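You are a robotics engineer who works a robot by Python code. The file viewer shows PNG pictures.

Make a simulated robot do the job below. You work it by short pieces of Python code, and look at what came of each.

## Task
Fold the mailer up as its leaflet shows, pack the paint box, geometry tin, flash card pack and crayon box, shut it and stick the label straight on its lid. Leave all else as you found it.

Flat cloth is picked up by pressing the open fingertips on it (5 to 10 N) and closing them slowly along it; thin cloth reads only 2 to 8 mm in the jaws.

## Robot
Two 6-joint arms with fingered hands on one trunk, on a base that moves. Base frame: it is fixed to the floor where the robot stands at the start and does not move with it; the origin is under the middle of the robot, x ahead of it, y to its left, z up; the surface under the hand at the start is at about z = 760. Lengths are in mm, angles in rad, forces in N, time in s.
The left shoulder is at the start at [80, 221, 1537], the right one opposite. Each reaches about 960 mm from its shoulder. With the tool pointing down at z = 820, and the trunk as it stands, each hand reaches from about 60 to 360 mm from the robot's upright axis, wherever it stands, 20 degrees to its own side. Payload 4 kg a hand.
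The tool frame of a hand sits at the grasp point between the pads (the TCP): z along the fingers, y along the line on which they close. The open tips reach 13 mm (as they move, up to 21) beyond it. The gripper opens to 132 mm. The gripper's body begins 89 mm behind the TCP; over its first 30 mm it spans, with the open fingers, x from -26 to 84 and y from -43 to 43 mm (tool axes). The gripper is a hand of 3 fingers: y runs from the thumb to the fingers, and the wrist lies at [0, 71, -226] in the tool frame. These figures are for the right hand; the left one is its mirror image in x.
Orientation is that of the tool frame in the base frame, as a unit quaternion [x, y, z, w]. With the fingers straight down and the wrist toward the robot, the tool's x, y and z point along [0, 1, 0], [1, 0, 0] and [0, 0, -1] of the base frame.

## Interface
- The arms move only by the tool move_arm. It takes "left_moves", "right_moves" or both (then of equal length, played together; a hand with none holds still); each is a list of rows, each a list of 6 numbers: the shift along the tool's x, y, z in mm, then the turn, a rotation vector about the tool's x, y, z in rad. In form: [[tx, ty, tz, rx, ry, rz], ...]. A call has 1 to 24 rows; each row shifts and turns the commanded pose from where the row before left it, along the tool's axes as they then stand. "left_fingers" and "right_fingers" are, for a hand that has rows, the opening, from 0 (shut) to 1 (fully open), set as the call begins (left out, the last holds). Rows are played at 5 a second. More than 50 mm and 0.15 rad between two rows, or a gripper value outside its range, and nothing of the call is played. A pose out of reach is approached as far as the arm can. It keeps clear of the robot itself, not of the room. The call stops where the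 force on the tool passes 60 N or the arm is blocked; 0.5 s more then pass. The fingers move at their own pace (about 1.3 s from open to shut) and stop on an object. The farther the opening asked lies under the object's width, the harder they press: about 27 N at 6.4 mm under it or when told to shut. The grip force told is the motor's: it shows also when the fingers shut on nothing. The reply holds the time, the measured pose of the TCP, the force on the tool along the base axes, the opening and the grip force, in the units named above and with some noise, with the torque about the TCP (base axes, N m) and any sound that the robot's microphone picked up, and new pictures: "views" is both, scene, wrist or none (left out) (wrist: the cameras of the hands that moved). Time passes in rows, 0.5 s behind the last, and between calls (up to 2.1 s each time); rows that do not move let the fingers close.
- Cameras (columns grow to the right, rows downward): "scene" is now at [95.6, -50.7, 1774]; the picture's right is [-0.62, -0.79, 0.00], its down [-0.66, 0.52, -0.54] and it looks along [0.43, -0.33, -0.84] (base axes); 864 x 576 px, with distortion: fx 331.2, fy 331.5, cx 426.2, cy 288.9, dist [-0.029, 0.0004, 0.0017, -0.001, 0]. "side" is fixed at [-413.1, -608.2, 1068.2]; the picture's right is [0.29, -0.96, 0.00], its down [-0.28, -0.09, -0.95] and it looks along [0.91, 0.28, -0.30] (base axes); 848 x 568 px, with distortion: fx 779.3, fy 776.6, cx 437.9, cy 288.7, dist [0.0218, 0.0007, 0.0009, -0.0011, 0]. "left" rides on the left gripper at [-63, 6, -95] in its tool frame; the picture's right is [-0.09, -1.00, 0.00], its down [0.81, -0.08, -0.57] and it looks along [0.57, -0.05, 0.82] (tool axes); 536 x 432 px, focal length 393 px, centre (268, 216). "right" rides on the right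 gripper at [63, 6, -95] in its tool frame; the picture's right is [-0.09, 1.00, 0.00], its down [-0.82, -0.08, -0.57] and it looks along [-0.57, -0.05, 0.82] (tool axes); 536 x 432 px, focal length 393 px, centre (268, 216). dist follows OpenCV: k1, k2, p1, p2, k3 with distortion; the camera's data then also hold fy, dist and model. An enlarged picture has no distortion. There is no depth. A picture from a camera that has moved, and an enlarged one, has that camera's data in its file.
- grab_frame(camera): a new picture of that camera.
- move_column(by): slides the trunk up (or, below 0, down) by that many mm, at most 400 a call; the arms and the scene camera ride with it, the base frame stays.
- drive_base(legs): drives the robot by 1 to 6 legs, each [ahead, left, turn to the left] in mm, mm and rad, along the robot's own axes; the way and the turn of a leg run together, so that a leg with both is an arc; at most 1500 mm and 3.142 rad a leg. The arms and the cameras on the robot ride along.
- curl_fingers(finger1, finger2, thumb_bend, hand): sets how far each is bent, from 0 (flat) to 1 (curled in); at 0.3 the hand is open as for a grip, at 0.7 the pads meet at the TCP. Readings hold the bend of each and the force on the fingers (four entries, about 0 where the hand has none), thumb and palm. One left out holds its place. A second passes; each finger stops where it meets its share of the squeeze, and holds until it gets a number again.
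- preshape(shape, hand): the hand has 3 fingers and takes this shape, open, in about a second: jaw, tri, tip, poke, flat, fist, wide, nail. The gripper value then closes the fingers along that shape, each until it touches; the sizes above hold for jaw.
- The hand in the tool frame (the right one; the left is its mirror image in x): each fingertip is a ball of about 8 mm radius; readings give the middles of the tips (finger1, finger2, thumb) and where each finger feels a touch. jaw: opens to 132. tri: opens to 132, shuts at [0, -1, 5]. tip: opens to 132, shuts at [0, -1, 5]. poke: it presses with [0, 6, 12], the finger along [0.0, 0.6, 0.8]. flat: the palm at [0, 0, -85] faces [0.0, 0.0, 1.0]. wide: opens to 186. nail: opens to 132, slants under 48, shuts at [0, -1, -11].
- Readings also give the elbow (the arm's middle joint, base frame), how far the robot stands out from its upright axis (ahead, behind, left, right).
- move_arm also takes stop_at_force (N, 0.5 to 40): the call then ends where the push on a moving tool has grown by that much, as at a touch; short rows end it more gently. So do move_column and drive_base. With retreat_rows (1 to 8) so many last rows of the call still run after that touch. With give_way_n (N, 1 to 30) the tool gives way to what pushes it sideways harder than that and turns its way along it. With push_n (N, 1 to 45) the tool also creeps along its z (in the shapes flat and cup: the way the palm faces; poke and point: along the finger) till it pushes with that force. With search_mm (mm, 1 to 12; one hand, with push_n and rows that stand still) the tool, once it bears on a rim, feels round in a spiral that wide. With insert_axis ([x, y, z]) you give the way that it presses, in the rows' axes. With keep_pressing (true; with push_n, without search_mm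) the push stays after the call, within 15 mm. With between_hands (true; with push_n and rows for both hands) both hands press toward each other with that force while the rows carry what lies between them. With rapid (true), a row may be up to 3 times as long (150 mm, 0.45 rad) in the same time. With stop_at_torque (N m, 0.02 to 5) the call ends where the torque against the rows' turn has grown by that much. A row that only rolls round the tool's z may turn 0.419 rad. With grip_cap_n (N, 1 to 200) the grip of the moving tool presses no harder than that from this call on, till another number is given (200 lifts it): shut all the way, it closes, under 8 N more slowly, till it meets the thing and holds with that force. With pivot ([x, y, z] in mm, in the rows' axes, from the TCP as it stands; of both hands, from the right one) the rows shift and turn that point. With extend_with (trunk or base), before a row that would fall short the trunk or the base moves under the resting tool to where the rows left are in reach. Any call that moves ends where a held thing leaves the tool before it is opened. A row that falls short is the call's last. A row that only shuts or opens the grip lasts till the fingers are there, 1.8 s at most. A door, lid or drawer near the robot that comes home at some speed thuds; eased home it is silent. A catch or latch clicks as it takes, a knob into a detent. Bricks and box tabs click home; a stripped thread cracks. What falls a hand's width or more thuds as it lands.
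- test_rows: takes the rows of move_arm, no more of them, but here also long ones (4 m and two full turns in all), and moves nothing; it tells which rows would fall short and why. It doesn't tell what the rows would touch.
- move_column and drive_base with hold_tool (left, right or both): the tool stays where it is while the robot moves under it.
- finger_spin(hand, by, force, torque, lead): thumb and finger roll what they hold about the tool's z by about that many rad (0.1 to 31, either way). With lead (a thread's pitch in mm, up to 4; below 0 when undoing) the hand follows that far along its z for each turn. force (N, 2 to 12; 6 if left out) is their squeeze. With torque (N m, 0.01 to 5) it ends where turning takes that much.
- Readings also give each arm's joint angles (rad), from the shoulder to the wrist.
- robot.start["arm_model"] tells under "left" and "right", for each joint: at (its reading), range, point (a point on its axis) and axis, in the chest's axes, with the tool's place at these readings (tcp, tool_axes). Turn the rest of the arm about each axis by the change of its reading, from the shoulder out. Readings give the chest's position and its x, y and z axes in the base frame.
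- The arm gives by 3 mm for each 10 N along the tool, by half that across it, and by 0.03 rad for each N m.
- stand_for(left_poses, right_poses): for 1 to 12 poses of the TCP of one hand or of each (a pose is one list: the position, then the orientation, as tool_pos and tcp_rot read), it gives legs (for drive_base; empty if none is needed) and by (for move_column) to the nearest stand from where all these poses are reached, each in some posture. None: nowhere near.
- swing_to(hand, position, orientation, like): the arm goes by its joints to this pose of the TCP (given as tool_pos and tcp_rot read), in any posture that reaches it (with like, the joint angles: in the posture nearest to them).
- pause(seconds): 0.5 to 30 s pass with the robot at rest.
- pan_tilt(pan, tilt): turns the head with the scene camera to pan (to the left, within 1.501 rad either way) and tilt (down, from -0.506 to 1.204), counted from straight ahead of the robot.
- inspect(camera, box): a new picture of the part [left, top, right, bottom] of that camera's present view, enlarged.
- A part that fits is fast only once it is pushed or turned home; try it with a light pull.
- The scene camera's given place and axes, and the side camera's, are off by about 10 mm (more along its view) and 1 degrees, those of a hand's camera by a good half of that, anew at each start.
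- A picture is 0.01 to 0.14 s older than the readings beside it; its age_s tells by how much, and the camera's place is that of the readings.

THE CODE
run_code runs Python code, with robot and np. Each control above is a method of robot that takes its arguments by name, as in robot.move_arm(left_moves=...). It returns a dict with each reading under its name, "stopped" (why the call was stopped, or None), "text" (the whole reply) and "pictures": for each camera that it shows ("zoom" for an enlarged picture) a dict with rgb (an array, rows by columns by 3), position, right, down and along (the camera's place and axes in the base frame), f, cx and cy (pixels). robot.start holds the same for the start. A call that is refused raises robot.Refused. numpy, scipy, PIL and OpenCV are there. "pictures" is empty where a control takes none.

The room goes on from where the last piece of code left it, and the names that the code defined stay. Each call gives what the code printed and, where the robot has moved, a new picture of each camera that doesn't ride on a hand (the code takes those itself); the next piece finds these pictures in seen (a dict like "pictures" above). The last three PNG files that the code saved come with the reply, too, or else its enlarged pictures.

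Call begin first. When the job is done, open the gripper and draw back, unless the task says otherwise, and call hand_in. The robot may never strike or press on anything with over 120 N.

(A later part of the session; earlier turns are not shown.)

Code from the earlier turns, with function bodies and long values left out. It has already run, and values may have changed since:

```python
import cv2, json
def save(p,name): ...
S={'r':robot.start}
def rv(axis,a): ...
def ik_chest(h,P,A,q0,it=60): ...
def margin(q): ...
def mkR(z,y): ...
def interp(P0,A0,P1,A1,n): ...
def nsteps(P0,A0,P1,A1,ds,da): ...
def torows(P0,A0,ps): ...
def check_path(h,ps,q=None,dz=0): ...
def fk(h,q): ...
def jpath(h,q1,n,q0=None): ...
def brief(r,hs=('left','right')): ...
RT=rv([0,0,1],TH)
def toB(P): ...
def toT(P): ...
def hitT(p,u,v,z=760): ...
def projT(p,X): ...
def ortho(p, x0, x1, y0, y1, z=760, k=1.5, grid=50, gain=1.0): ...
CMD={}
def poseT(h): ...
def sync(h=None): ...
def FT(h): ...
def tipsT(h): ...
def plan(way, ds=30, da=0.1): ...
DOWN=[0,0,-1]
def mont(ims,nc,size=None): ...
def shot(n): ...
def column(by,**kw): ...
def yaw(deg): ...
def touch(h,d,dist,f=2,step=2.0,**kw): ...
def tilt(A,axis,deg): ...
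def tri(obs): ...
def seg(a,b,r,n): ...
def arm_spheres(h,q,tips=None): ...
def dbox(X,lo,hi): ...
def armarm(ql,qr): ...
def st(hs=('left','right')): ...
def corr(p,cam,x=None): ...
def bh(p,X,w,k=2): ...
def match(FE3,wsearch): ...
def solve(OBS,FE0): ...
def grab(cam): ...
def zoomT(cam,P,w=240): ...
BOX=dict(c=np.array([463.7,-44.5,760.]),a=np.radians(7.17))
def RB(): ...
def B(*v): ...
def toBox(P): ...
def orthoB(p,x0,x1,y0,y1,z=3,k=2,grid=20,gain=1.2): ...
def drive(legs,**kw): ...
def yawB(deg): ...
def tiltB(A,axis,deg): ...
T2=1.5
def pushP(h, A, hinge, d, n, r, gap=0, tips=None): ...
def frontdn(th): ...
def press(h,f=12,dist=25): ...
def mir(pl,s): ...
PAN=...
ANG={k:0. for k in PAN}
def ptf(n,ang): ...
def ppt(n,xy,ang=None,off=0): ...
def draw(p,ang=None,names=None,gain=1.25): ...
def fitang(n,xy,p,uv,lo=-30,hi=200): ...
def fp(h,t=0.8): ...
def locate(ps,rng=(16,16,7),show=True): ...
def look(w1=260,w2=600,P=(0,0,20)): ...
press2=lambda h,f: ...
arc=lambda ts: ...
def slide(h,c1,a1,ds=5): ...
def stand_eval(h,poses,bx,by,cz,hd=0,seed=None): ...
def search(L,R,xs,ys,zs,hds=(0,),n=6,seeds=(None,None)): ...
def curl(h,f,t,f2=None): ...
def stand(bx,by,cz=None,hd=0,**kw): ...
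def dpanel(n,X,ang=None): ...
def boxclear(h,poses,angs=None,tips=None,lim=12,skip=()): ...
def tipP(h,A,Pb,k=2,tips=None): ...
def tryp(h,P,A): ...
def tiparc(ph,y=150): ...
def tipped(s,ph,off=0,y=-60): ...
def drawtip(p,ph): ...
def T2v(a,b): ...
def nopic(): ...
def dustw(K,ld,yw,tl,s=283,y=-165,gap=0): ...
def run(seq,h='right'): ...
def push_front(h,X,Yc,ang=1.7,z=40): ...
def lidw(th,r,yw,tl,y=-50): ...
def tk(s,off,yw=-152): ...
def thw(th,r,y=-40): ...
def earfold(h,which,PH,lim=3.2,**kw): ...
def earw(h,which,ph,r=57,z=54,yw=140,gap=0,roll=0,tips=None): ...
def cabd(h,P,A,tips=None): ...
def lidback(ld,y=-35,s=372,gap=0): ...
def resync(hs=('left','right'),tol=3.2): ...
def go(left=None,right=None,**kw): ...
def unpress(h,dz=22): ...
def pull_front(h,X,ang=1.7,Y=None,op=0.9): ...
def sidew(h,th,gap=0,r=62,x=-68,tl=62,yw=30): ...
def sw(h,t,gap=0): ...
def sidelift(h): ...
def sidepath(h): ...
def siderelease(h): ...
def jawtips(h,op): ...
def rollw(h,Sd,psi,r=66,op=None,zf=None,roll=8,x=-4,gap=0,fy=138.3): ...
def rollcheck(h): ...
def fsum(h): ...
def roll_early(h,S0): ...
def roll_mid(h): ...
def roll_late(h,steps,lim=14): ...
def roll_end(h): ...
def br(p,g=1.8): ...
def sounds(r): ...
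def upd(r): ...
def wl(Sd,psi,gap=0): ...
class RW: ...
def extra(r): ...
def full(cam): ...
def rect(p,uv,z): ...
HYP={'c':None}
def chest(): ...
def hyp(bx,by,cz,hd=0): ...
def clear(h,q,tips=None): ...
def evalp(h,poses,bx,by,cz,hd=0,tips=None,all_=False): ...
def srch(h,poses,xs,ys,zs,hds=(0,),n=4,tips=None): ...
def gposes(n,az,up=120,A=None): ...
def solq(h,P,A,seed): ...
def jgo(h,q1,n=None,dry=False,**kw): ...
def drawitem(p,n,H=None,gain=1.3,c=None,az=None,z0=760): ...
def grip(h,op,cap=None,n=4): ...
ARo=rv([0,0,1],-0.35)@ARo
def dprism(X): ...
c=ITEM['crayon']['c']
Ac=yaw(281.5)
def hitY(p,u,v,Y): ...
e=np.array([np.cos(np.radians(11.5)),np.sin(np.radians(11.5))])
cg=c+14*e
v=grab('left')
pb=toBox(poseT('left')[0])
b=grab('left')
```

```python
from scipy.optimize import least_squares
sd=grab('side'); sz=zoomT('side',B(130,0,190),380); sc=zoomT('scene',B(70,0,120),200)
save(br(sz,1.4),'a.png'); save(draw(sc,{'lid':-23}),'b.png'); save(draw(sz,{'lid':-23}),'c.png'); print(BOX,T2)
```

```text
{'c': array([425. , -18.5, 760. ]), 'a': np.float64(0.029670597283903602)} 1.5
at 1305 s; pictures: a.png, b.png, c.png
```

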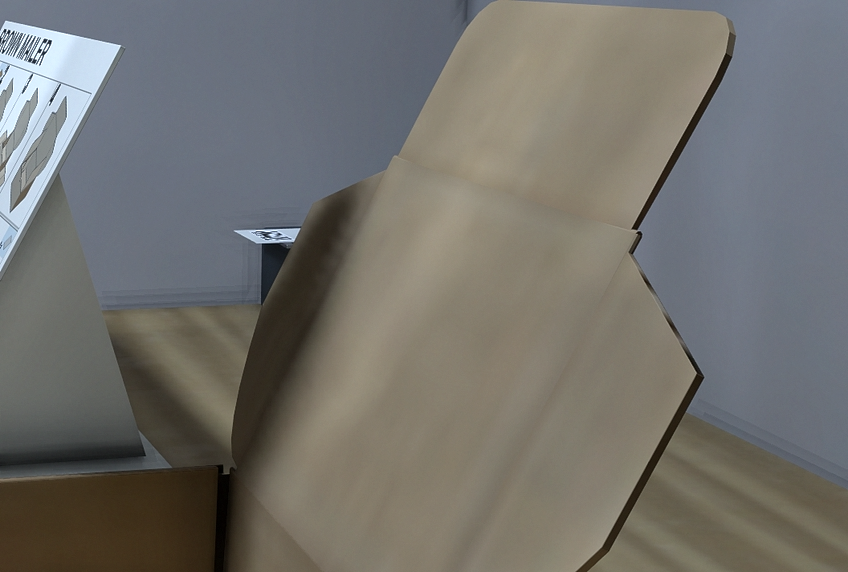

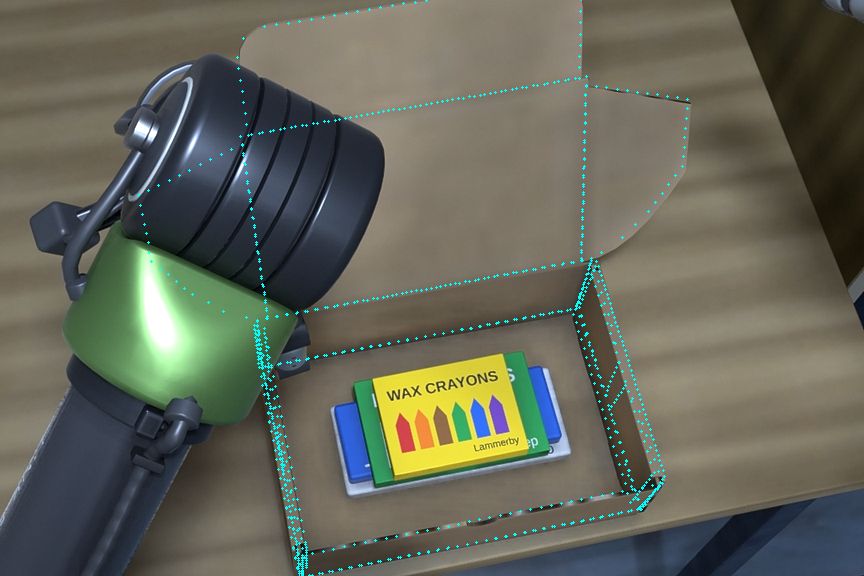

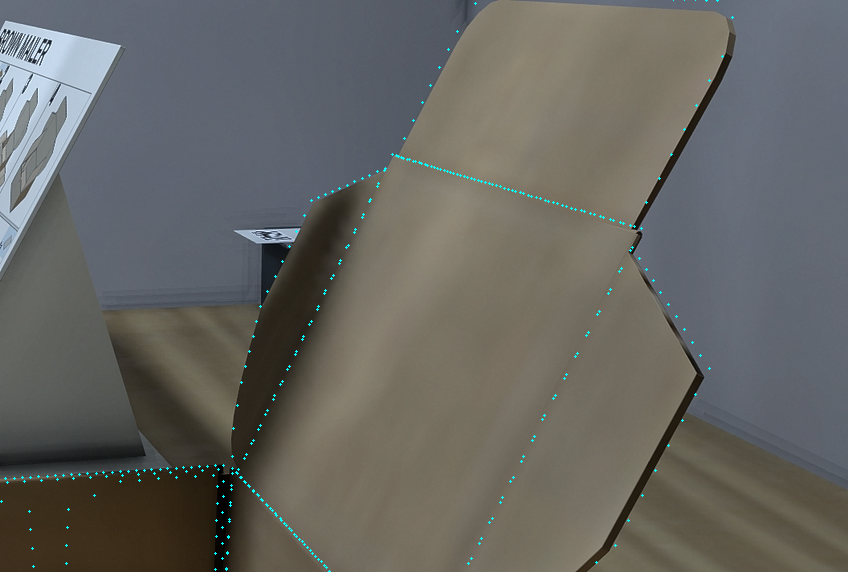

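```python
ANG.update(lid=-23,tuck=-2)
SG={'left':1,'right':-1}
def flap_pose(h,phi,lid=-3,s=98,r=52,gap=0):
    sg=SG[h]; n='DL' if sg>0 else 'DR'; a=dict(ANG); a.update({'lid':lid,n:phi})
    H=ppt(n,(165.5+s,sg*118),a); d=ppt(n,(165.5+s,sg*119),a)-H; m=ppt(n,(165.5+s,sg*118),a,off=-1)-H
    lean=np.interp(phi,[0,45,90,135],[4,14,27,35]); ps=np.interp(phi,[0,45,90,135],[0,8,22,40])
    A=yawB(sg*(90+ps)); A=A@rv([1,0,0],-np.radians(lean))
    if (A[:,2]@A[:,1]*0+A[1,2]*sg)>0: A=yawB(sg*(90+ps))@rv([1,0,0],np.radians(lean))
    return pushP(h,A,H,d,m,r,gap,jawtips(h,0.0)),A
def hold_pose(h,lid,tuck=0,y=70,r=60,tl=0):
    sg=SG[h]; a=dict(ANG); a.update(lid=lid,tuck=tuck); A=tiltB(yawB(180),[0,1,0],-tl)
    return B(ppt('tuck',(325.5+r,sg*y),a))-A@[0,0,5],A
for h,o in (('left','right'),('right','left')):
    ph=[0,20,45,70,90,110,133]; ps=[flap_pose(h,p) for p in ph]; ps=[(ps[0][0]+[30,0,90],ps[0][1])]+ps
    print(h,[p.round() for p,A in ps][1::3],ps[-1][1][:,2]); 
    hp=[hold_pose(o,-23),hold_pose(o,-3)]; print(hp[0][0],hp[1][0])
    for b in ((60,-17,1579),(100,-17,1579),(140,-17,1579),(100,-17,1530),(100,40,1579),(100,-70,1579)):
        e=evalp(h,ps,*b,tips=jawtips(h,0)); e2=evalp(o,hp,*b,tips=jawtips(h,0.2),all_=True)
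        print(b,None if e is None else np.round(e[1:4],2),[(np.round(x[1:4],2),x[4][-1][4:]) for x in e2])
```

```text
left [array([539., 148., 946.]), array([472., 136., 948.]), array([469.,  80., 945.])] [ 0.37 -0.43 -0.82]
[ 610.28  -83.03 1047.12] [ 536.87  -85.21 1068.18]
(60, -17, 1579) [ 0.24 73.87 94.14] [(array([  0.21, 184.68, 115.36]), array([-0.26, -1.3 , -2.75]))]
(100, -17, 1579) [ 0.22 73.87 81.54] [(array([  0.24, 180.91, 117.9 ]), array([-0.29, -1.31, -2.71]))]
(140, -17, 1579) [ 0.21 73.87 63.22] [(array([  0.28, 171.02, 114.6 ]), array([-0.33, -1.32, -2.64]))]
(100, -17, 1530) [ 0.12 73.87 78.48] [(array([  0.2 , 177.01, 114.68]), array([-0.29, -1.46, -2.75]))]
(100, 40, 1579) [  0.32  73.87 107.07] [(array([  0.09, 184.7 , 120.02]), array([-0.19, -1.27, -2.86]))]
(100, -70, 1579) [ 0.13 73.87 59.13] [(array([  0.36, 155.61, 111.93]), array([-0.37, -1.35, -2.58])), (array([  0.04, 155.57, 111.91]), array([2.77, 1.36, 0.56]))]
right [array([ 548., -178.,  946.]), array([ 481., -170.,  948.]), array([ 474., -114.,  945.])] [ 0.35  0.45 -0.82]
[ 606.13   56.91 1047.12] [ 532.72   54.73 1068.18]
(60, -17, 1579) [ 0.21 -0.06 92.21] [(array([  0.27, 231.69, 117.72]), array([-0.31, -1.32, -2.69]))]
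(100, -17, 1579) [ 0.19 -0.06 79.97] [(array([  0.3 , 231.69, 121.74]), array([-0.34, -1.34, -2.64])), (array([  0.01, 231.69, 121.74]), array([2.8 , 1.34, 0.5 ]))]
(140, -17, 1579) [ 0.17 -0.06 62.91] [(array([  0.34, 231.69, 117.62]), array([-0.38, -1.35, -2.57])), (array([  0.04, 231.69, 117.62]), array([2.76, 1.35, 0.57]))]
(100, -17, 1530) [ 0.09 -0.06 76.74] [(array([  0.26, 221.7 , 117.85]), array([-0.33, -1.48, -2.69])), (array([  0.  , 221.71, 117.85]), array([2.81, 1.48, 0.45]))]
(100, 40, 1579) [ 0.09 -0.06 57.8 ] [(array([  0.42, 220.37, 114.17]), array([-0.42, -1.39, -2.51])), (array([  0.09, 220.38, 114.17]), array([2.72, 1.39, 0.63]))]
(100, -70, 1579) [  0.28  -0.06 100.86] [(array([  0.17, 231.68, 123.24]), array([-0.25, -1.29, -2.78]))]
at 1305 s; pictures: none, as the robot has not moved
```

```python
LEAN=[0,5,13,27]; PSI=[0,22,42,55]
def flap_pose(h,phi,lid=-3,s=98,r=52,gap=0):
    sg=SG[h]; n='DL' if sg>0 else 'DR'; a=dict(ANG); a.update({'lid':lid,n:phi})
    H=ppt(n,(165.5+s,sg*118),a); d=ppt(n,(165.5+s,sg*119),a)-H; m=ppt(n,(165.5+s,sg*118),a,off=-1)-H
    lean=np.interp(phi,[0,45,90,135],LEAN); ps=np.interp(phi,[0,45,90,135],PSI)
    A=yawB(sg*(90+ps))@rv([1,0,0],np.radians(lean))
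    return pushP(h,A,H,d,m,r,gap,jawtips(h,0.0)),A
NAMES=['up']*6+['elb']*3+['fore']*6+['wrist']*4+['body','palm','palm','cam','plate']+['f1']*5+['f2']*5+['th']*5
def hand_spheres(h,q,tips):
    sp=arm_spheres(h,q,tips); P,A=fk(h,q); P=toT(P); A=RT.T@A; s=1 if h=='right' else -1
    # add knuckle bulges
    ex=[]
    for t,x in zip(tips,(s*12,-s*12,0)):
        sg=np.sign(t[1]); k=sg*(36+0.5*(abs(t[1])-8)); ex.append(np.r_[P+A@np.array([x,k,-48.]),11]); ex.append(np.r_[P+A@np.array([x,(k+t[1])/2+sg*5,-18.]),9])
    return np.vstack([sp,ex])
NM2=NAMES+['k1','m1','k2','m2','kt','mt']
def nearbox(h,qs,angs,tips,lim=12,offs=None):
    out={}
    for i,q in enumerate(qs):
        sp=hand_spheres(h,q,tips); a=dict(ANG); a.update(angs[i])
        for n in PAN:
            d=dpanel(n,sp[:,:3],a)-sp[:,3]
            for j in np.where(d<lim)[0]:
                k=NM2[j]+':'+n
                if k not in out or d[j]<out[k][0]: out[k]=(round(d[j]),i)
    return out
def exactq(h,poses,q):
    c,C=chest(); out=[]
    for P,A in poses:
        q,e=ik_chest(h,C.T@(RT@np.array(P,float)-c),C.T@RT@A,q); out.append(q.copy())
    return out
b=(100,-17,1579)
for h,o in (('left','right'),('right','left')):
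    ph=[0,20,45,70,90,110,133]; ps=[flap_pose(h,p) for p in ph]; hp=[hold_pose(o,-3)]
    e=evalp(h,ps,*b,tips=jawtips(h,0)); e2=evalp(o,hp,*b,tips=jawtips(h,0.0)); print(h,np.round(e[1:4],2),ps[-1][1][:,2])
    hyp(*b); qs=exactq(h,ps,e[4][0]); qo=exactq(o,hp,e2[4][0])[0]
    print(nearbox(h,qs,[{'lid':-3,'tuck':0,'DL' if h=='left' else 'DR':p} for p in ph],jawtips(h,0),15))
    print([round(armarm(q,qo) if h=='left' else armarm(qo,q)) for q in qs]); HYP['c']=None
```

```text
left [  0.22 116.85 105.59] [ 0.37 -0.25 -0.9 ]
{'th:lid': (14, 0), 'kt:lid': (1, 1), 'mt:lid': (11, 1), 'body:tuck': (14, 0), 'palm:tuck': (1, 0), 'th:tuck': (11, 0), 'kt:tuck': (7, 1), 'f2:DL': (-4, 0), 'th:DL': (-4, 3), 'k2:DL': (12, 0), 'm2:DL': (-3, 0), 'kt:DL': (-4, 2), 'mt:DL': (-10, 4), 'f1:DL': (14, 6)}
[167, 173, 176, 169, 159, 148, 135]
right [  0.35  41.48 101.12] [ 0.35  0.27 -0.9 ]
{'th:lid': (14, 0), 'kt:lid': (1, 1), 'mt:lid': (11, 1), 'body:tuck': (14, 0), 'palm:tuck': (1, 0), 'th:tuck': (11, 0), 'kt:tuck': (7, 1), 'f2:DR': (-4, 0), 'th:DR': (-4, 3), 'k2:DR': (12, 0), 'm2:DR': (-3, 0), 'kt:DR': (-4, 2), 'mt:DR': (-10, 4), 'f1:DR': (14, 6)}
[167, 173, 170, 161, 152, 139, 127]
at 1305 s; pictures: none, as the robot has not moved
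```

```python
go(left=[([430,250,1125],yaw(185))],right=[([450,-70,1150],tilt(yaw(-100),[0,1,0],-25))],left_fingers=0.36,right_fingers=0.0)
stand(100,-17); upd(robot.pan_tilt(pan=0.0,tilt=1.1)); st()
P0,A0=hold_pose('left',-23,-2)
go(left=[(P0+[8,0,45],A0)]); upd(robot.pause(seconds=0.5))
a=zoomT('side',toT(toB(P0)),240); b=grab('left'); save(br(a,1.4),'a.png'); save(draw(b),'b.png')
```

```text
t=1307 | l P=[428.7, 249.0, 1124.7] d=[-1.3, -1.0, -0.3] F=[-0.3, -0.1, 0.7] op=46.7 ff=[0.0, 0.1, 0.1] m=0.26 | r P=[450.8, -70.0, 1150.4] d=[0.8, -0.0, 0.4] F=[-0.3, -1.0, 0.3] op=73.0 ff=[0.0, 0.1, 0.0] m=0.21
base [ 96.3 -18.9] 0.003
t=1312 | l P=[526.6, 98.6, 1125.6] d=[1.0, -0.7, 0.5] F=[-0.4, -0.9, -0.3] op=46.8 ff=[0.0, 0.0, 0.0] m=0.26 | r P=[548.1, -221.1, 1150.2] d=[-0.2, -0.5, -1.2] F=[-0.0, -0.4, 0.1] op=0.0 ff=[0.0, 0.0, 0.1] m=0.21
t=1313 | l P=[615.6, 55.5, 1090.9] d=[-0.4, -1.5, -0.3] F=[0.5, -0.8, 0.1] op=46.8 ff=[0.1, 0.0, 0.1] m=0.25
at 1314 s; pictures: scene, side, a.png, b.png
```

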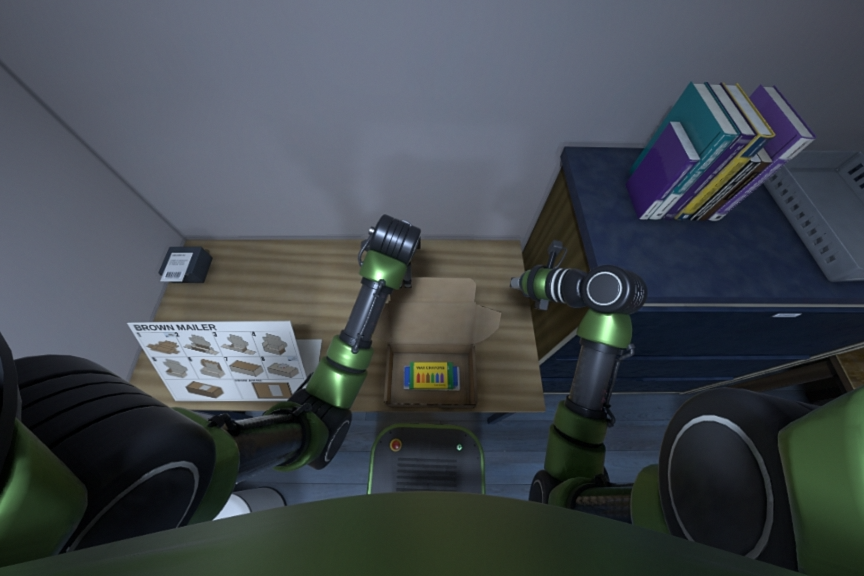

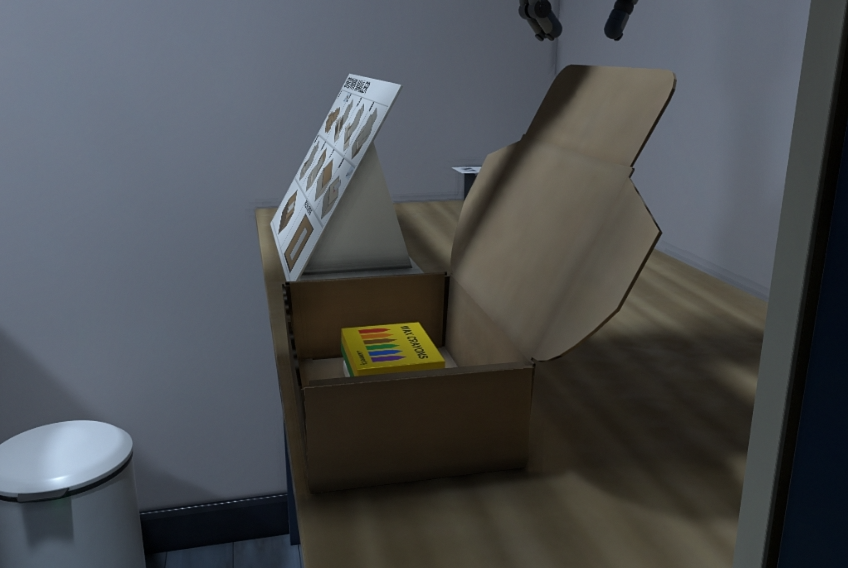

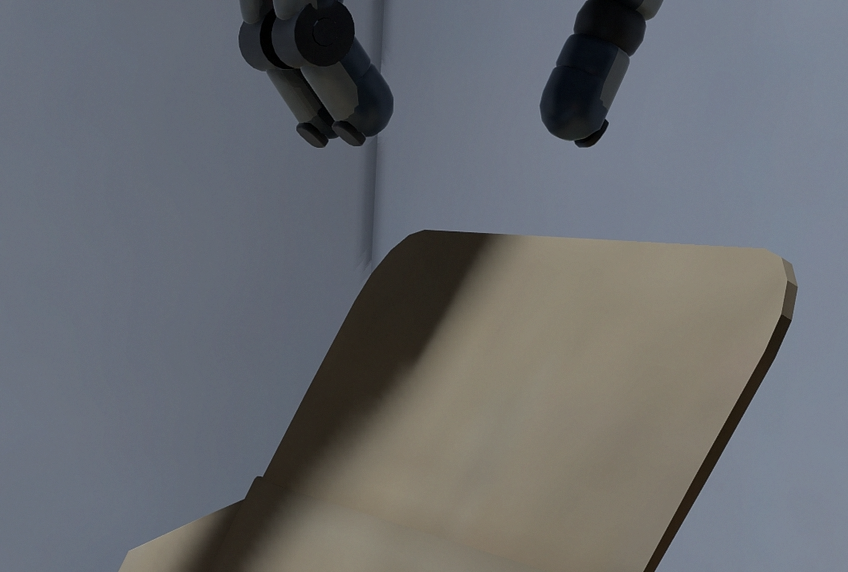

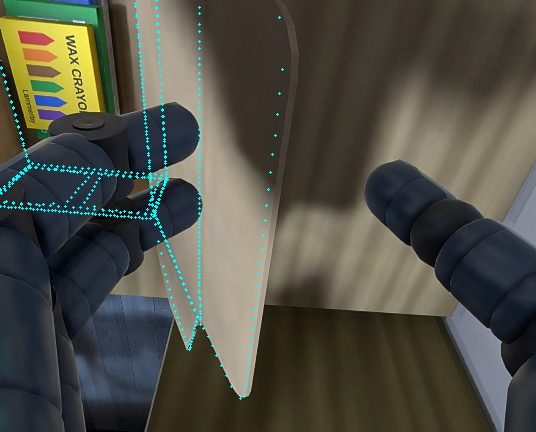

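```python
go(left=[(P0+[2,0,0],A0)],ds=10)
go(left=[hold_pose('left',l,0) for l in (-18,-13,-8,-3)],ds=10)
grip('left',0.12,12,4); grip('left',0.0,12,3)
ANG.update(lid=-3,tuck=0)
save(draw(zoomT('side',B(70,0,190),460)),'a.png')
```

```text
t=1315 | l P=[609.7, 56.2, 1046.5] d=[-0.3, -0.7, 0.3] F=[0.4, -0.8, 0.4] op=46.8 ff=[0.0, 0.1, 0.1] m=0.29
t=1318 | l P=[533.7, 55.2, 1068.3] d=[1.0, 0.5, 0.1] F=[0.2, 0.2, 1.2] op=47.3 ff=[0.0, 0.1, 0.4] m=0.36
t=1321 | l P=[533.7, 55.1, 1068.1] d=[1.0, 0.3, -0.1] F=[0.0, 0.2, -1.2] op=15.3 ff=[0.0, 0.0, 0.6] m=0.36
  grip 0.0 [0.0, 0.0, 0.0, 0.0, 0.6, 0.1] tips [[-11.8, 16.9, 5.1], [12.1, 16.0, 5.7], [-0.6, -18.0, 5.1]]
t=1322 | l P=[533.6, 55.0, 1067.8] d=[0.9, 0.3, -0.4] F=[-0.1, 0.7, 0.4] op=5.9 ff=[4.2, 4.0, 8.3] m=0.36
  grip 12.1 [4.2, 4.0, 0.2, 0.1, 8.3, 0.1] tips [[-12.2, 6.0, 4.3], [11.6, 5.7, 3.4], [-0.1, -10.9, 1.5]]
at 1322 s; pictures: scene, side, a.png
```

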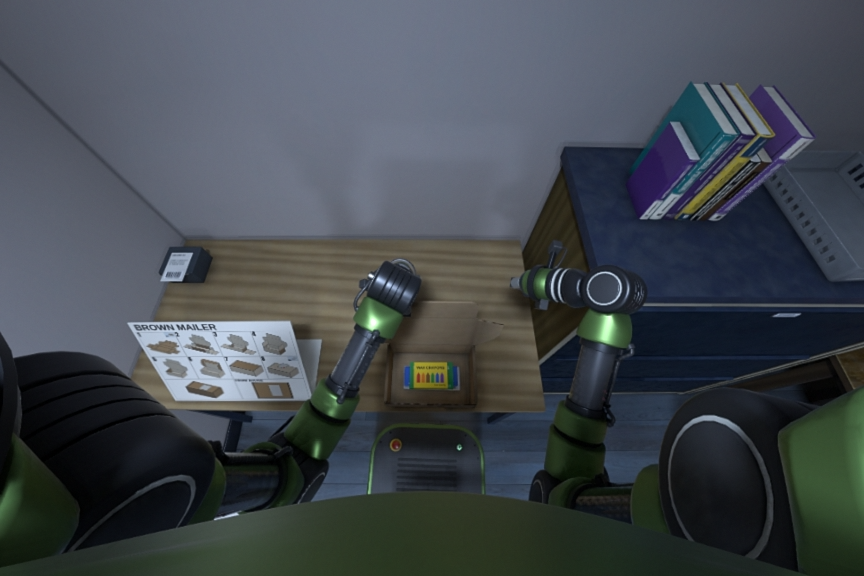

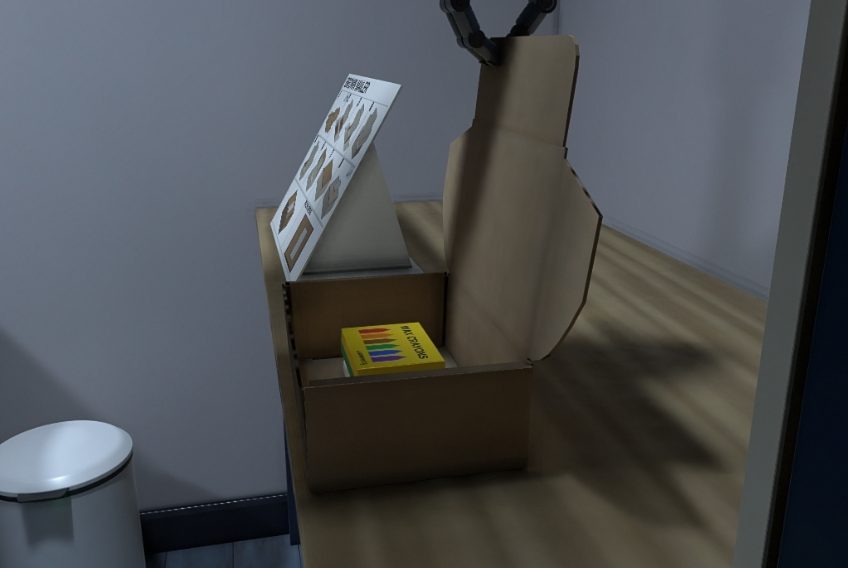

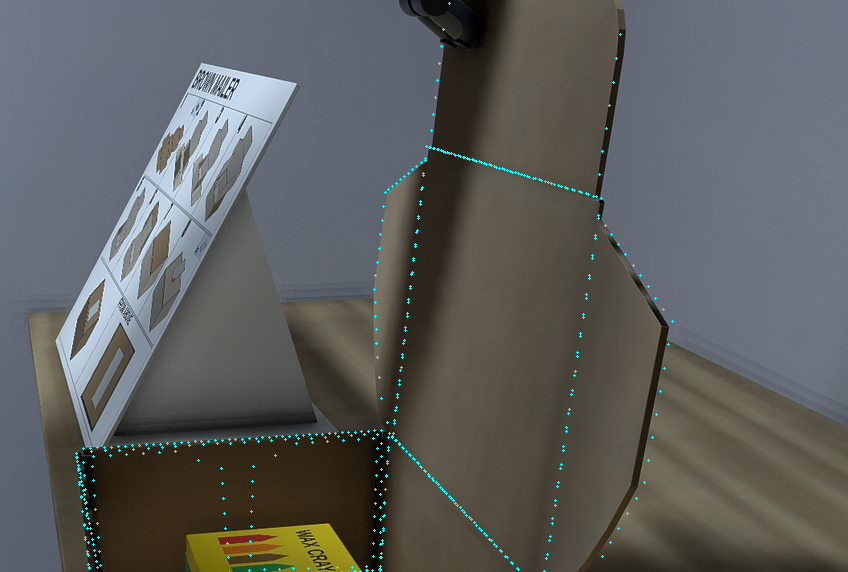

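```python
Pq,Aq=flap_pose('right',0,r=55)
go(right=[(Pq+[35,-4,130],Aq),Pq+[22,0,0]],dry=True)
go(right=[(Pq+[35,-4,130],Aq),Pq+[22,0,0]],ds=22)
def fold(h,phs,r=53,s=98,ds=5):
    for p in phs:
        go(**{h:[flap_pose(h,p,r=r,s=s)]},ds=ds,da=0.06,quiet=True)
        print(p,'F',FT(h),S['r'][h+'_finger forces'],'hold',FT('left' if h=='right' else 'right'))
fold('right',[0,20,45],r=55)
save(draw(zoomT('side',B(70,0,190),460),{'DR':45}),'a.png')
```

```text
right min margin 0.09 at row 5/10 [ 0.05  0.1   0.    1.87  0.75 -1.91  1.78] end [ 0.04  0.03  0.    1.57  0.7  -1.63  1.54]
right clearance {'leaf': 469, 'cab': 50, 'wall': 284, 'table': 268}
arm-arm 147
every row is in reach
t=1325 | r P=[570.8, -179.9, 945.2] d=[0.5, 0.3, -0.6] F=[0.0, 0.9, 0.4] op=0.0 ff=[0.0, 0.0, 0.1] m=0.38
0 F [-0.27 -0.08  0.6 ] [0.0, 0.3, 0.0, 0.0, 0.0, 0.0] hold [-0.39 -0.7   0.3 ]
[resync right 3.6 mm 0.005]
20 F [ 1.46 -0.47 -0.8 ] [0.0, 0.8, 0.1, 0.1, 0.0, 0.1] hold [ 0.08 -0.27 -0.7 ]
45 F [0.63 0.11 0.2 ] [0.1, 1.2, 0.1, 0.0, 0.1, 0.0] hold [-1.42  0.33  0.4 ]
at 1330 s; pictures: scene, side, a.png
```

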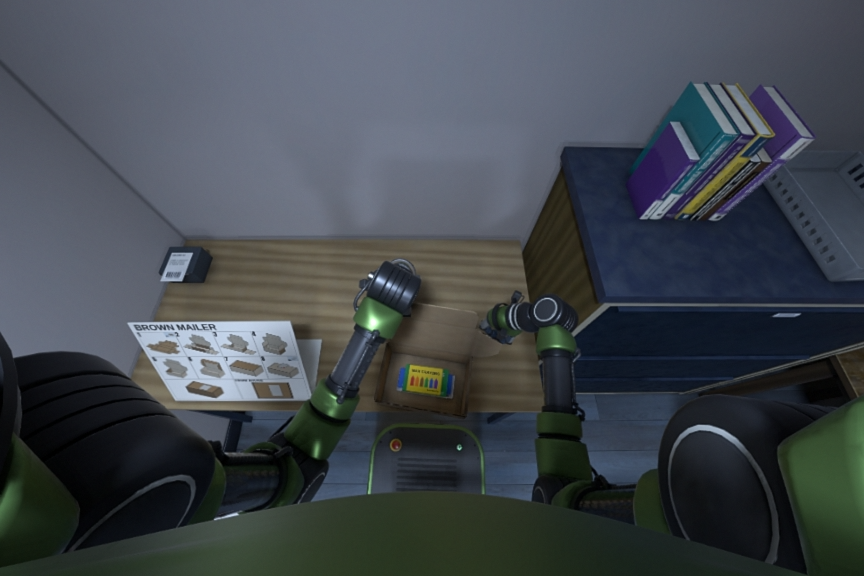

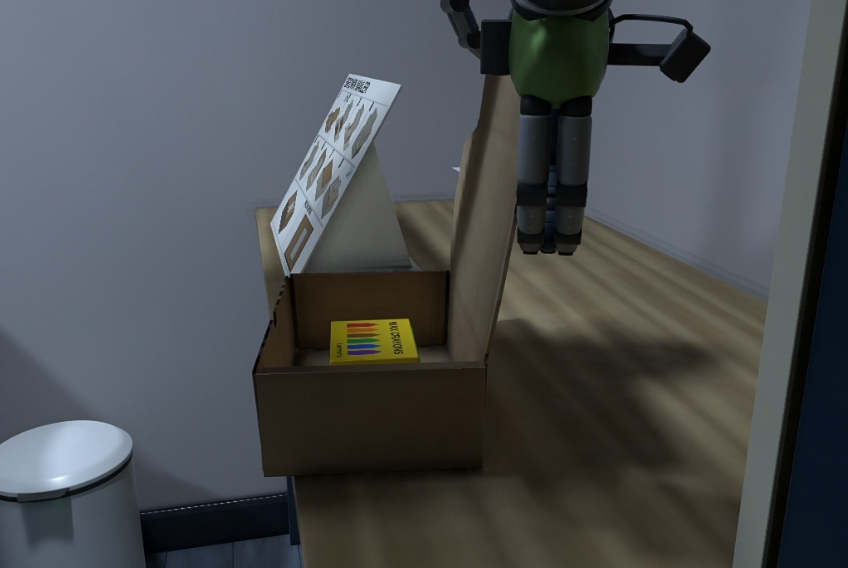

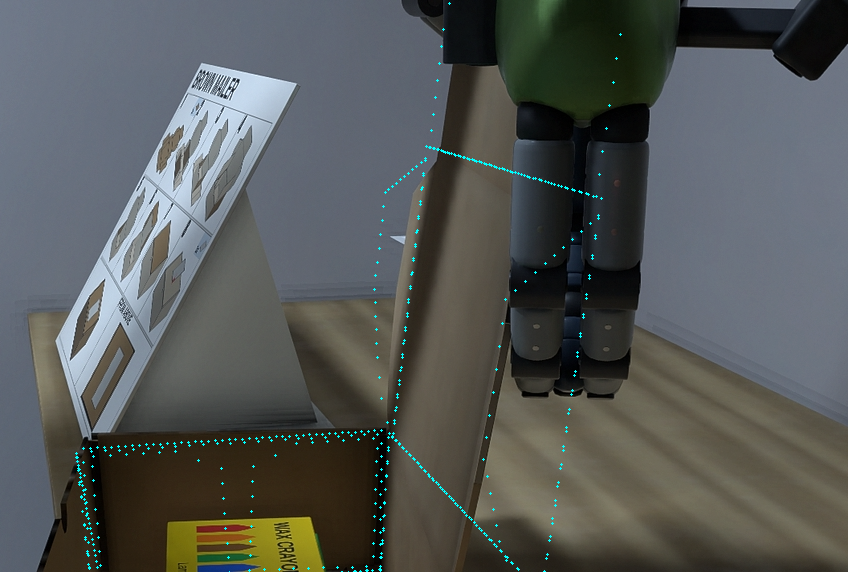

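```python
go(right=[flap_pose('right',25,r=55),flap_pose('right',0,r=55),Pq+[30,-4,0]],ds=8)
go(right=[(Pq+[40,-10,140],Aq)],ds=25)
grip('left',0.36,None,4)
P=CMD['left'][0]; go(left=[P+[25,-4,-3],P+[60,-10,-14],P+[66,-10,45]],ds=10)
sc=zoomT('scene',B(20,0,60),200); sz=zoomT('side',B(60,0,130),520); save(br(sc,1.4),'a.png'); save(br(sz,1.4),'b.png')
```

```text
t=1333 | r P=[578.5, -183.6, 948.3] d=[0.1, 0.7, 2.5] F=[0.1, 0.5, 0.5] op=0.0 ff=[0.1, 0.2, 0.0] m=0.37
t=1335 | r P=[586.1, -189.4, 1086.5] d=[-2.2, 0.8, 0.7] F=[-0.2, 0.3, -0.2] op=0.0 ff=[0.1, 0.1, 0.1] m=0.07
t=1337 | l P=[533.0, 53.6, 1068.0] d=[0.3, -1.1, -0.2] F=[-0.1, -0.3, 0.1] op=47.4 ff=[0.0, 0.0, 0.2] m=0.36
  grip 0.1 [0.0, 0.0, 0.1, 0.0, 0.2, 0.1] tips [[-11.9, 30.6, 5.1], [12.5, 30.6, 4.4], [-0.6, -32.0, 4.5]]
t=1340 | l P=[598.1, 43.3, 1111.9] d=[-0.6, -1.4, -1.3] F=[-0.4, -0.3, 0.8] op=47.5 ff=[0.1, 0.0, 0.1] m=0.27
at 1340 s; pictures: scene, side, a.png, b.png
```

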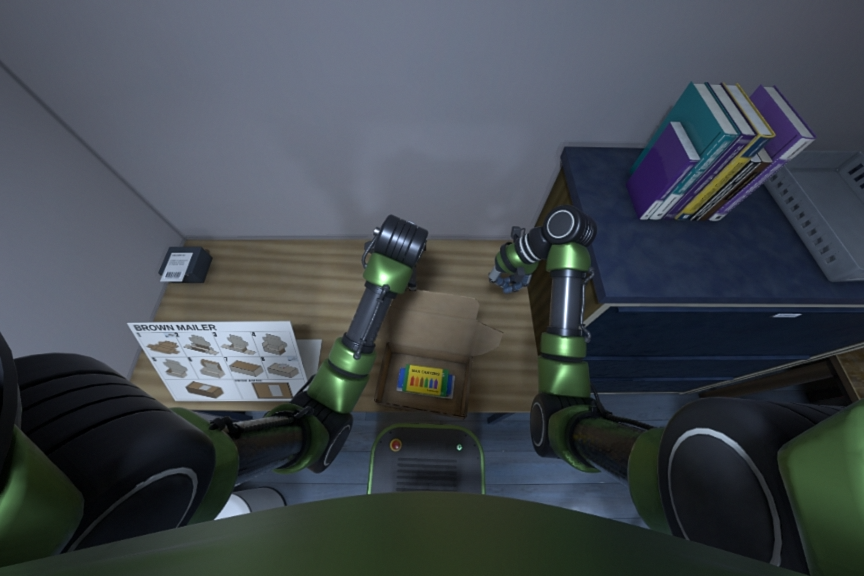

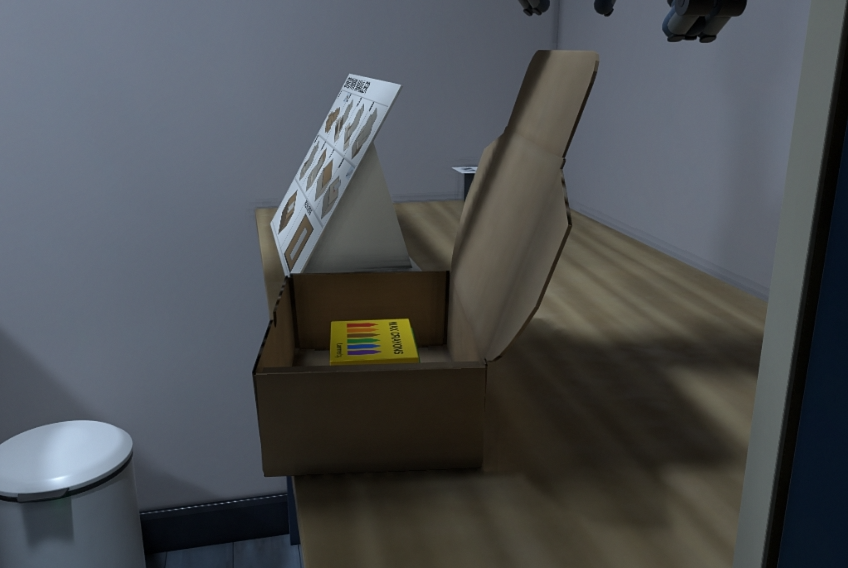

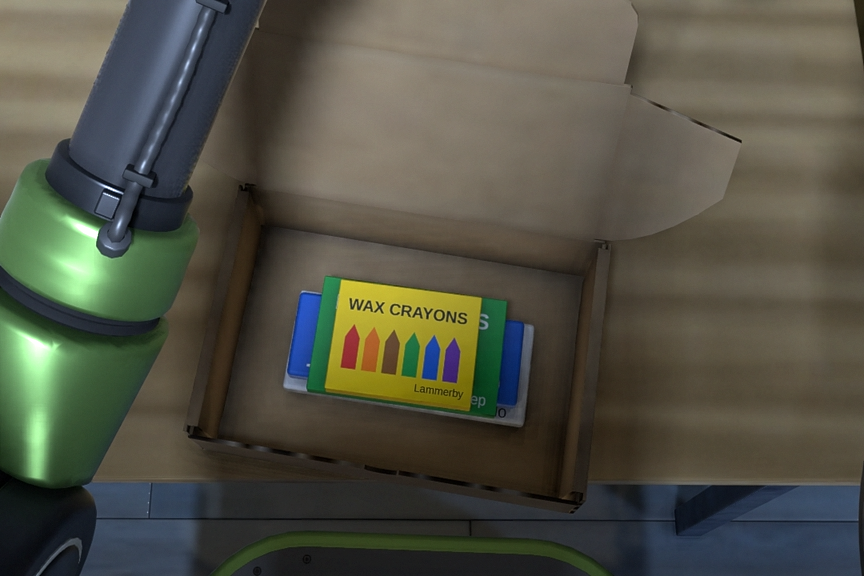

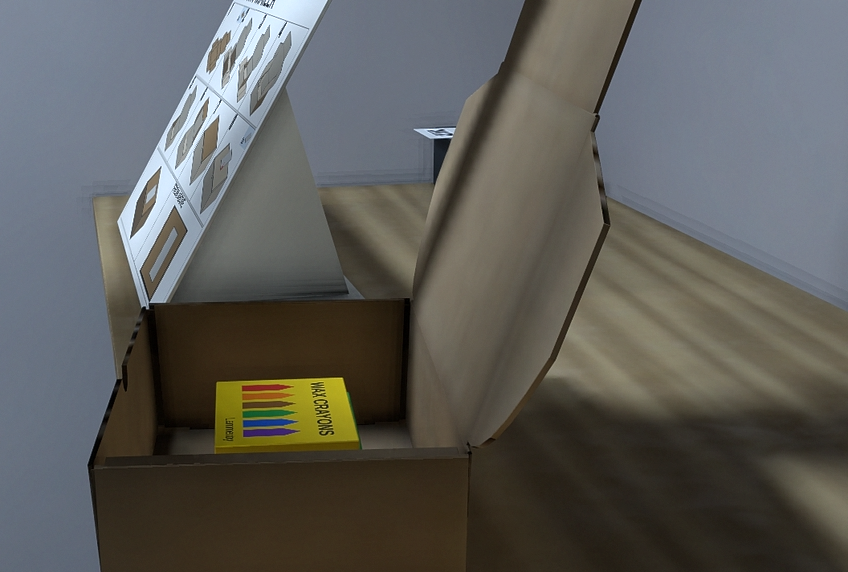

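```python
def fitbox(p,uv,z=847,set_=True):
    # outer top corners of the side walls: back-left, front-left, back-right, front-right
    Q=np.array([hitT(p,u,v,z)[:2] for u,v in uv]); M=np.array([[81,130],[-81,130],[81,-130],[-81,-130.]])
    Qc=Q-Q.mean(0); a=np.arctan2((M[:,0]*Qc[:,1]-M[:,1]*Qc[:,0]).sum(),(M*Qc).sum())
    R=np.array([[np.cos(a),-np.sin(a)],[np.sin(a),np.cos(a)]]); print('box',Q.mean(0),'%.1f deg'%np.degrees(a),'res',(Qc@R-M).round(1).tolist())
    if set_: BOX['c']=np.r_[Q.mean(0),760.]; BOX['a']=a
fitbox(sc,[(240,185),(189,427),(611,241),(585,499)])
ANG.update(lid=-19,tuck=0,DR=0)
save(draw(sz),'b.png')
go(left=[([540,150,1140],yaw(185))])
q1=solq('left',[470,200,1100],tilt(yaw(100),[0,1,0],-15),[0,0,0,2,0.7,-1.5,1.6]); print(q1); jgo('left',q1,n=40,dry=True)
```

```text
box [409.51  -1.01] -7.2 deg res [[1.0, -0.3], [-0.4, -2.4], [2.6, 1.2], [-3.1, 1.5]]
t=1341 | l P=[540.1, 149.3, 1140.1] d=[0.1, -0.7, 0.1] F=[-0.1, -0.4, -0.5] op=47.5 ff=[0.1, 0.0, 0.1] m=0.10
[ 0.28 -0.36  0.    2.35  0.78 -1.76  1.61]
TCP range [ 470.03   68.62 1100.  ] [ 601.58  209.02 1197.02]
left min margin 0.21 at row 40/40 [ 0.28 -0.36  0.    2.35  0.78 -1.76  1.61] end [ 0.28 -0.36  0.    2.35  0.78 -1.76  1.61]
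left clearance {'leaf': 103, 'cab': 390, 'wall': 313, 'table': 401}
arm-arm 174
at 1341 s; pictures: scene, side, b.png
```

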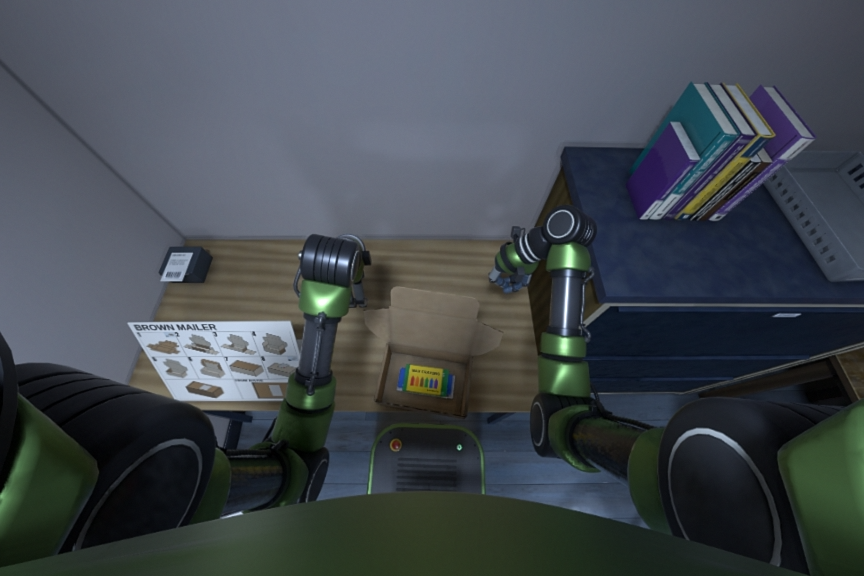

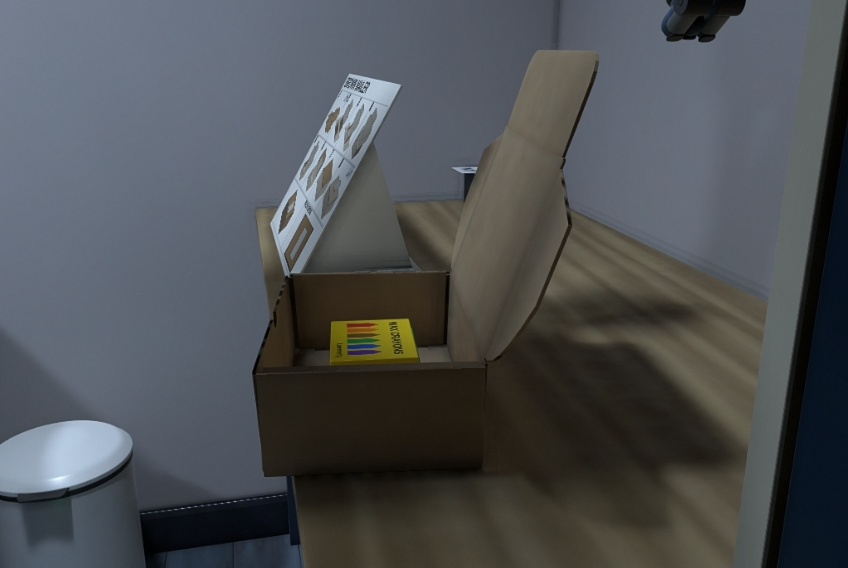

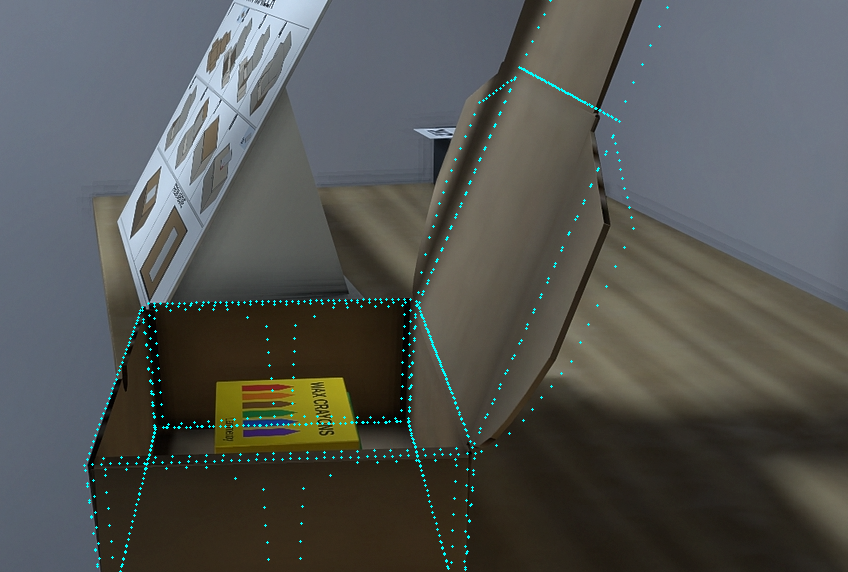

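```python
ANG.update(lid=-14)
jgo('left',q1,n=40)
def wall_pose(h,x=-10,z=75):
    sg=SG[h]; return (B(x,sg*125.3,z),yawB(sg*90))
for b in ((96,-17,1579),(50,-17,1560),(50,-17,1520),(0,-17,1520),(0,-17,1480)):
    print(b,[ (lambda e: None if e is None else np.round(e[1:4],2))(evalp(h,[wall_pose(h,z=150),wall_pose(h),(wall_pose(h)[0]+[45,-15,0],yaw(SG[h]*90+2))],*b,tips=jawtips(h,0.3))) for h in ('left','right')])
```

```text
t=1350 | l P=[470.8, 198.7, 1099.3] d=[0.8, -1.4, -0.7] F=[-0.7, 0.4, -0.3] op=47.5 ff=[0.1, 0.0, 0.1] m=0.21
(96, -17, 1579) [array([  0.47,  97.03, 115.35]), array([  0.69, 102.03, 114.74])]
(50, -17, 1560) [array([  0.41,  97.03, 113.8 ]), array([  0.67, 102.03, 112.2 ])]
(50, -17, 1520) [array([  0.32,  97.03, 114.04]), array([  0.58, 102.02, 112.28])]
(0, -17, 1520) [array([  0.31,  97.03, 117.66]), array([  0.55, 102.04, 114.72])]
(0, -17, 1480) [array([  0.22,  97.03, 118.05]), array([  0.46, 102.04, 115.79])]
at 1351 s; pictures: scene, side
```

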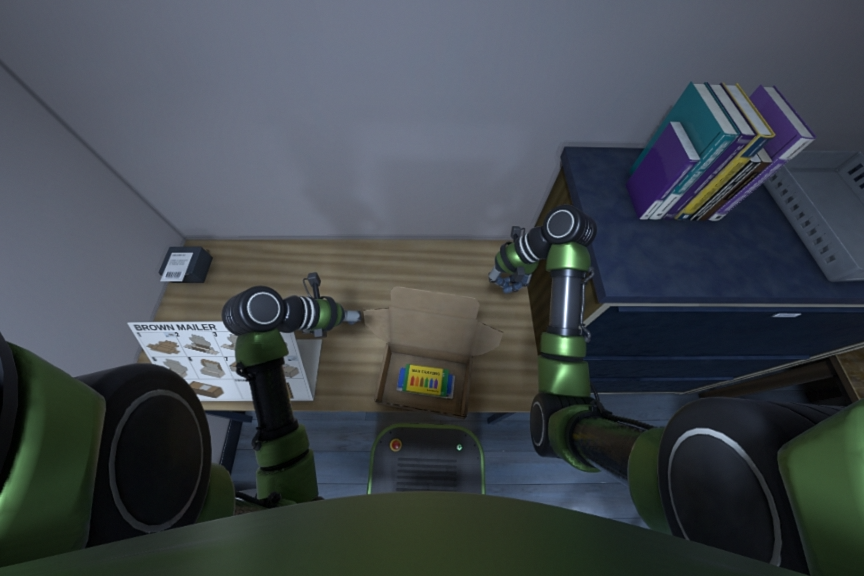

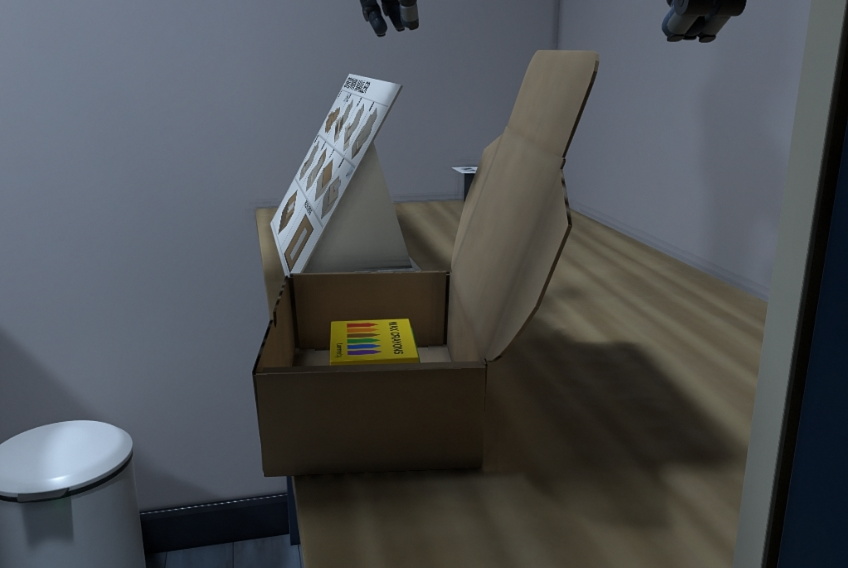

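```python
go(right=[([540,-205,1085],yaw(-105)),([410,-190,1050],tilt(yaw(-100),[0,1,0],-10))],left=[None,([420,150,1030],tilt(yaw(90),[0,1,0],-10))],left_fingers=0.3,right_fingers=0.3)
go(left=[wall_pose('left',z=150)],right=[wall_pose('right',z=150)])
r=go(left=[wall_pose('left')],right=[wall_pose('right')],ds=8,stop_at_force=3)
upd(robot.pause(seconds=0.5)); save(mont([draw(grab('left')),draw(grab('right'))],2),'a.png')
```

```text
t=1354 | l P=[420.0, 148.7, 1030.6] d=[-0.0, -1.3, 0.6] F=[0.2, -0.2, 0.3] op=39.3 ff=[0.0, 0.0, 0.1] m=0.32 | r P=[408.3, -190.4, 1050.4] d=[-1.7, -0.4, 0.4] F=[0.7, 0.6, -0.2] op=40.0 ff=[0.0, 0.0, 0.1] m=0.23
t=1355 | l P=[416.3, 123.4, 909.4] d=[1.1, -1.1, -0.6] F=[0.5, 0.2, 0.0] op=39.3 ff=[0.0, 0.0, 0.0] m=0.47 | r P=[383.3, -124.4, 909.9] d=[-0.6, -0.3, -0.1] F=[0.7, 0.1, 0.1] op=40.0 ff=[0.0, 0.0, 0.1] m=0.67
t=1359 | l P=[417.3, 123.0, 835.3] d=[2.0, -1.5, 0.3] F=[0.3, -0.6, 0.9] op=39.3 ff=[0.0, 0.1, 0.0] m=0.63 | r P=[382.7, -125.3, 836.2] d=[-1.3, -1.2, 1.2] F=[1.1, 0.1, 0.1] op=40.0 ff=[0.0, 0.0, 0.0] m=0.75
at 1359 s; pictures: scene, side, a.png
```

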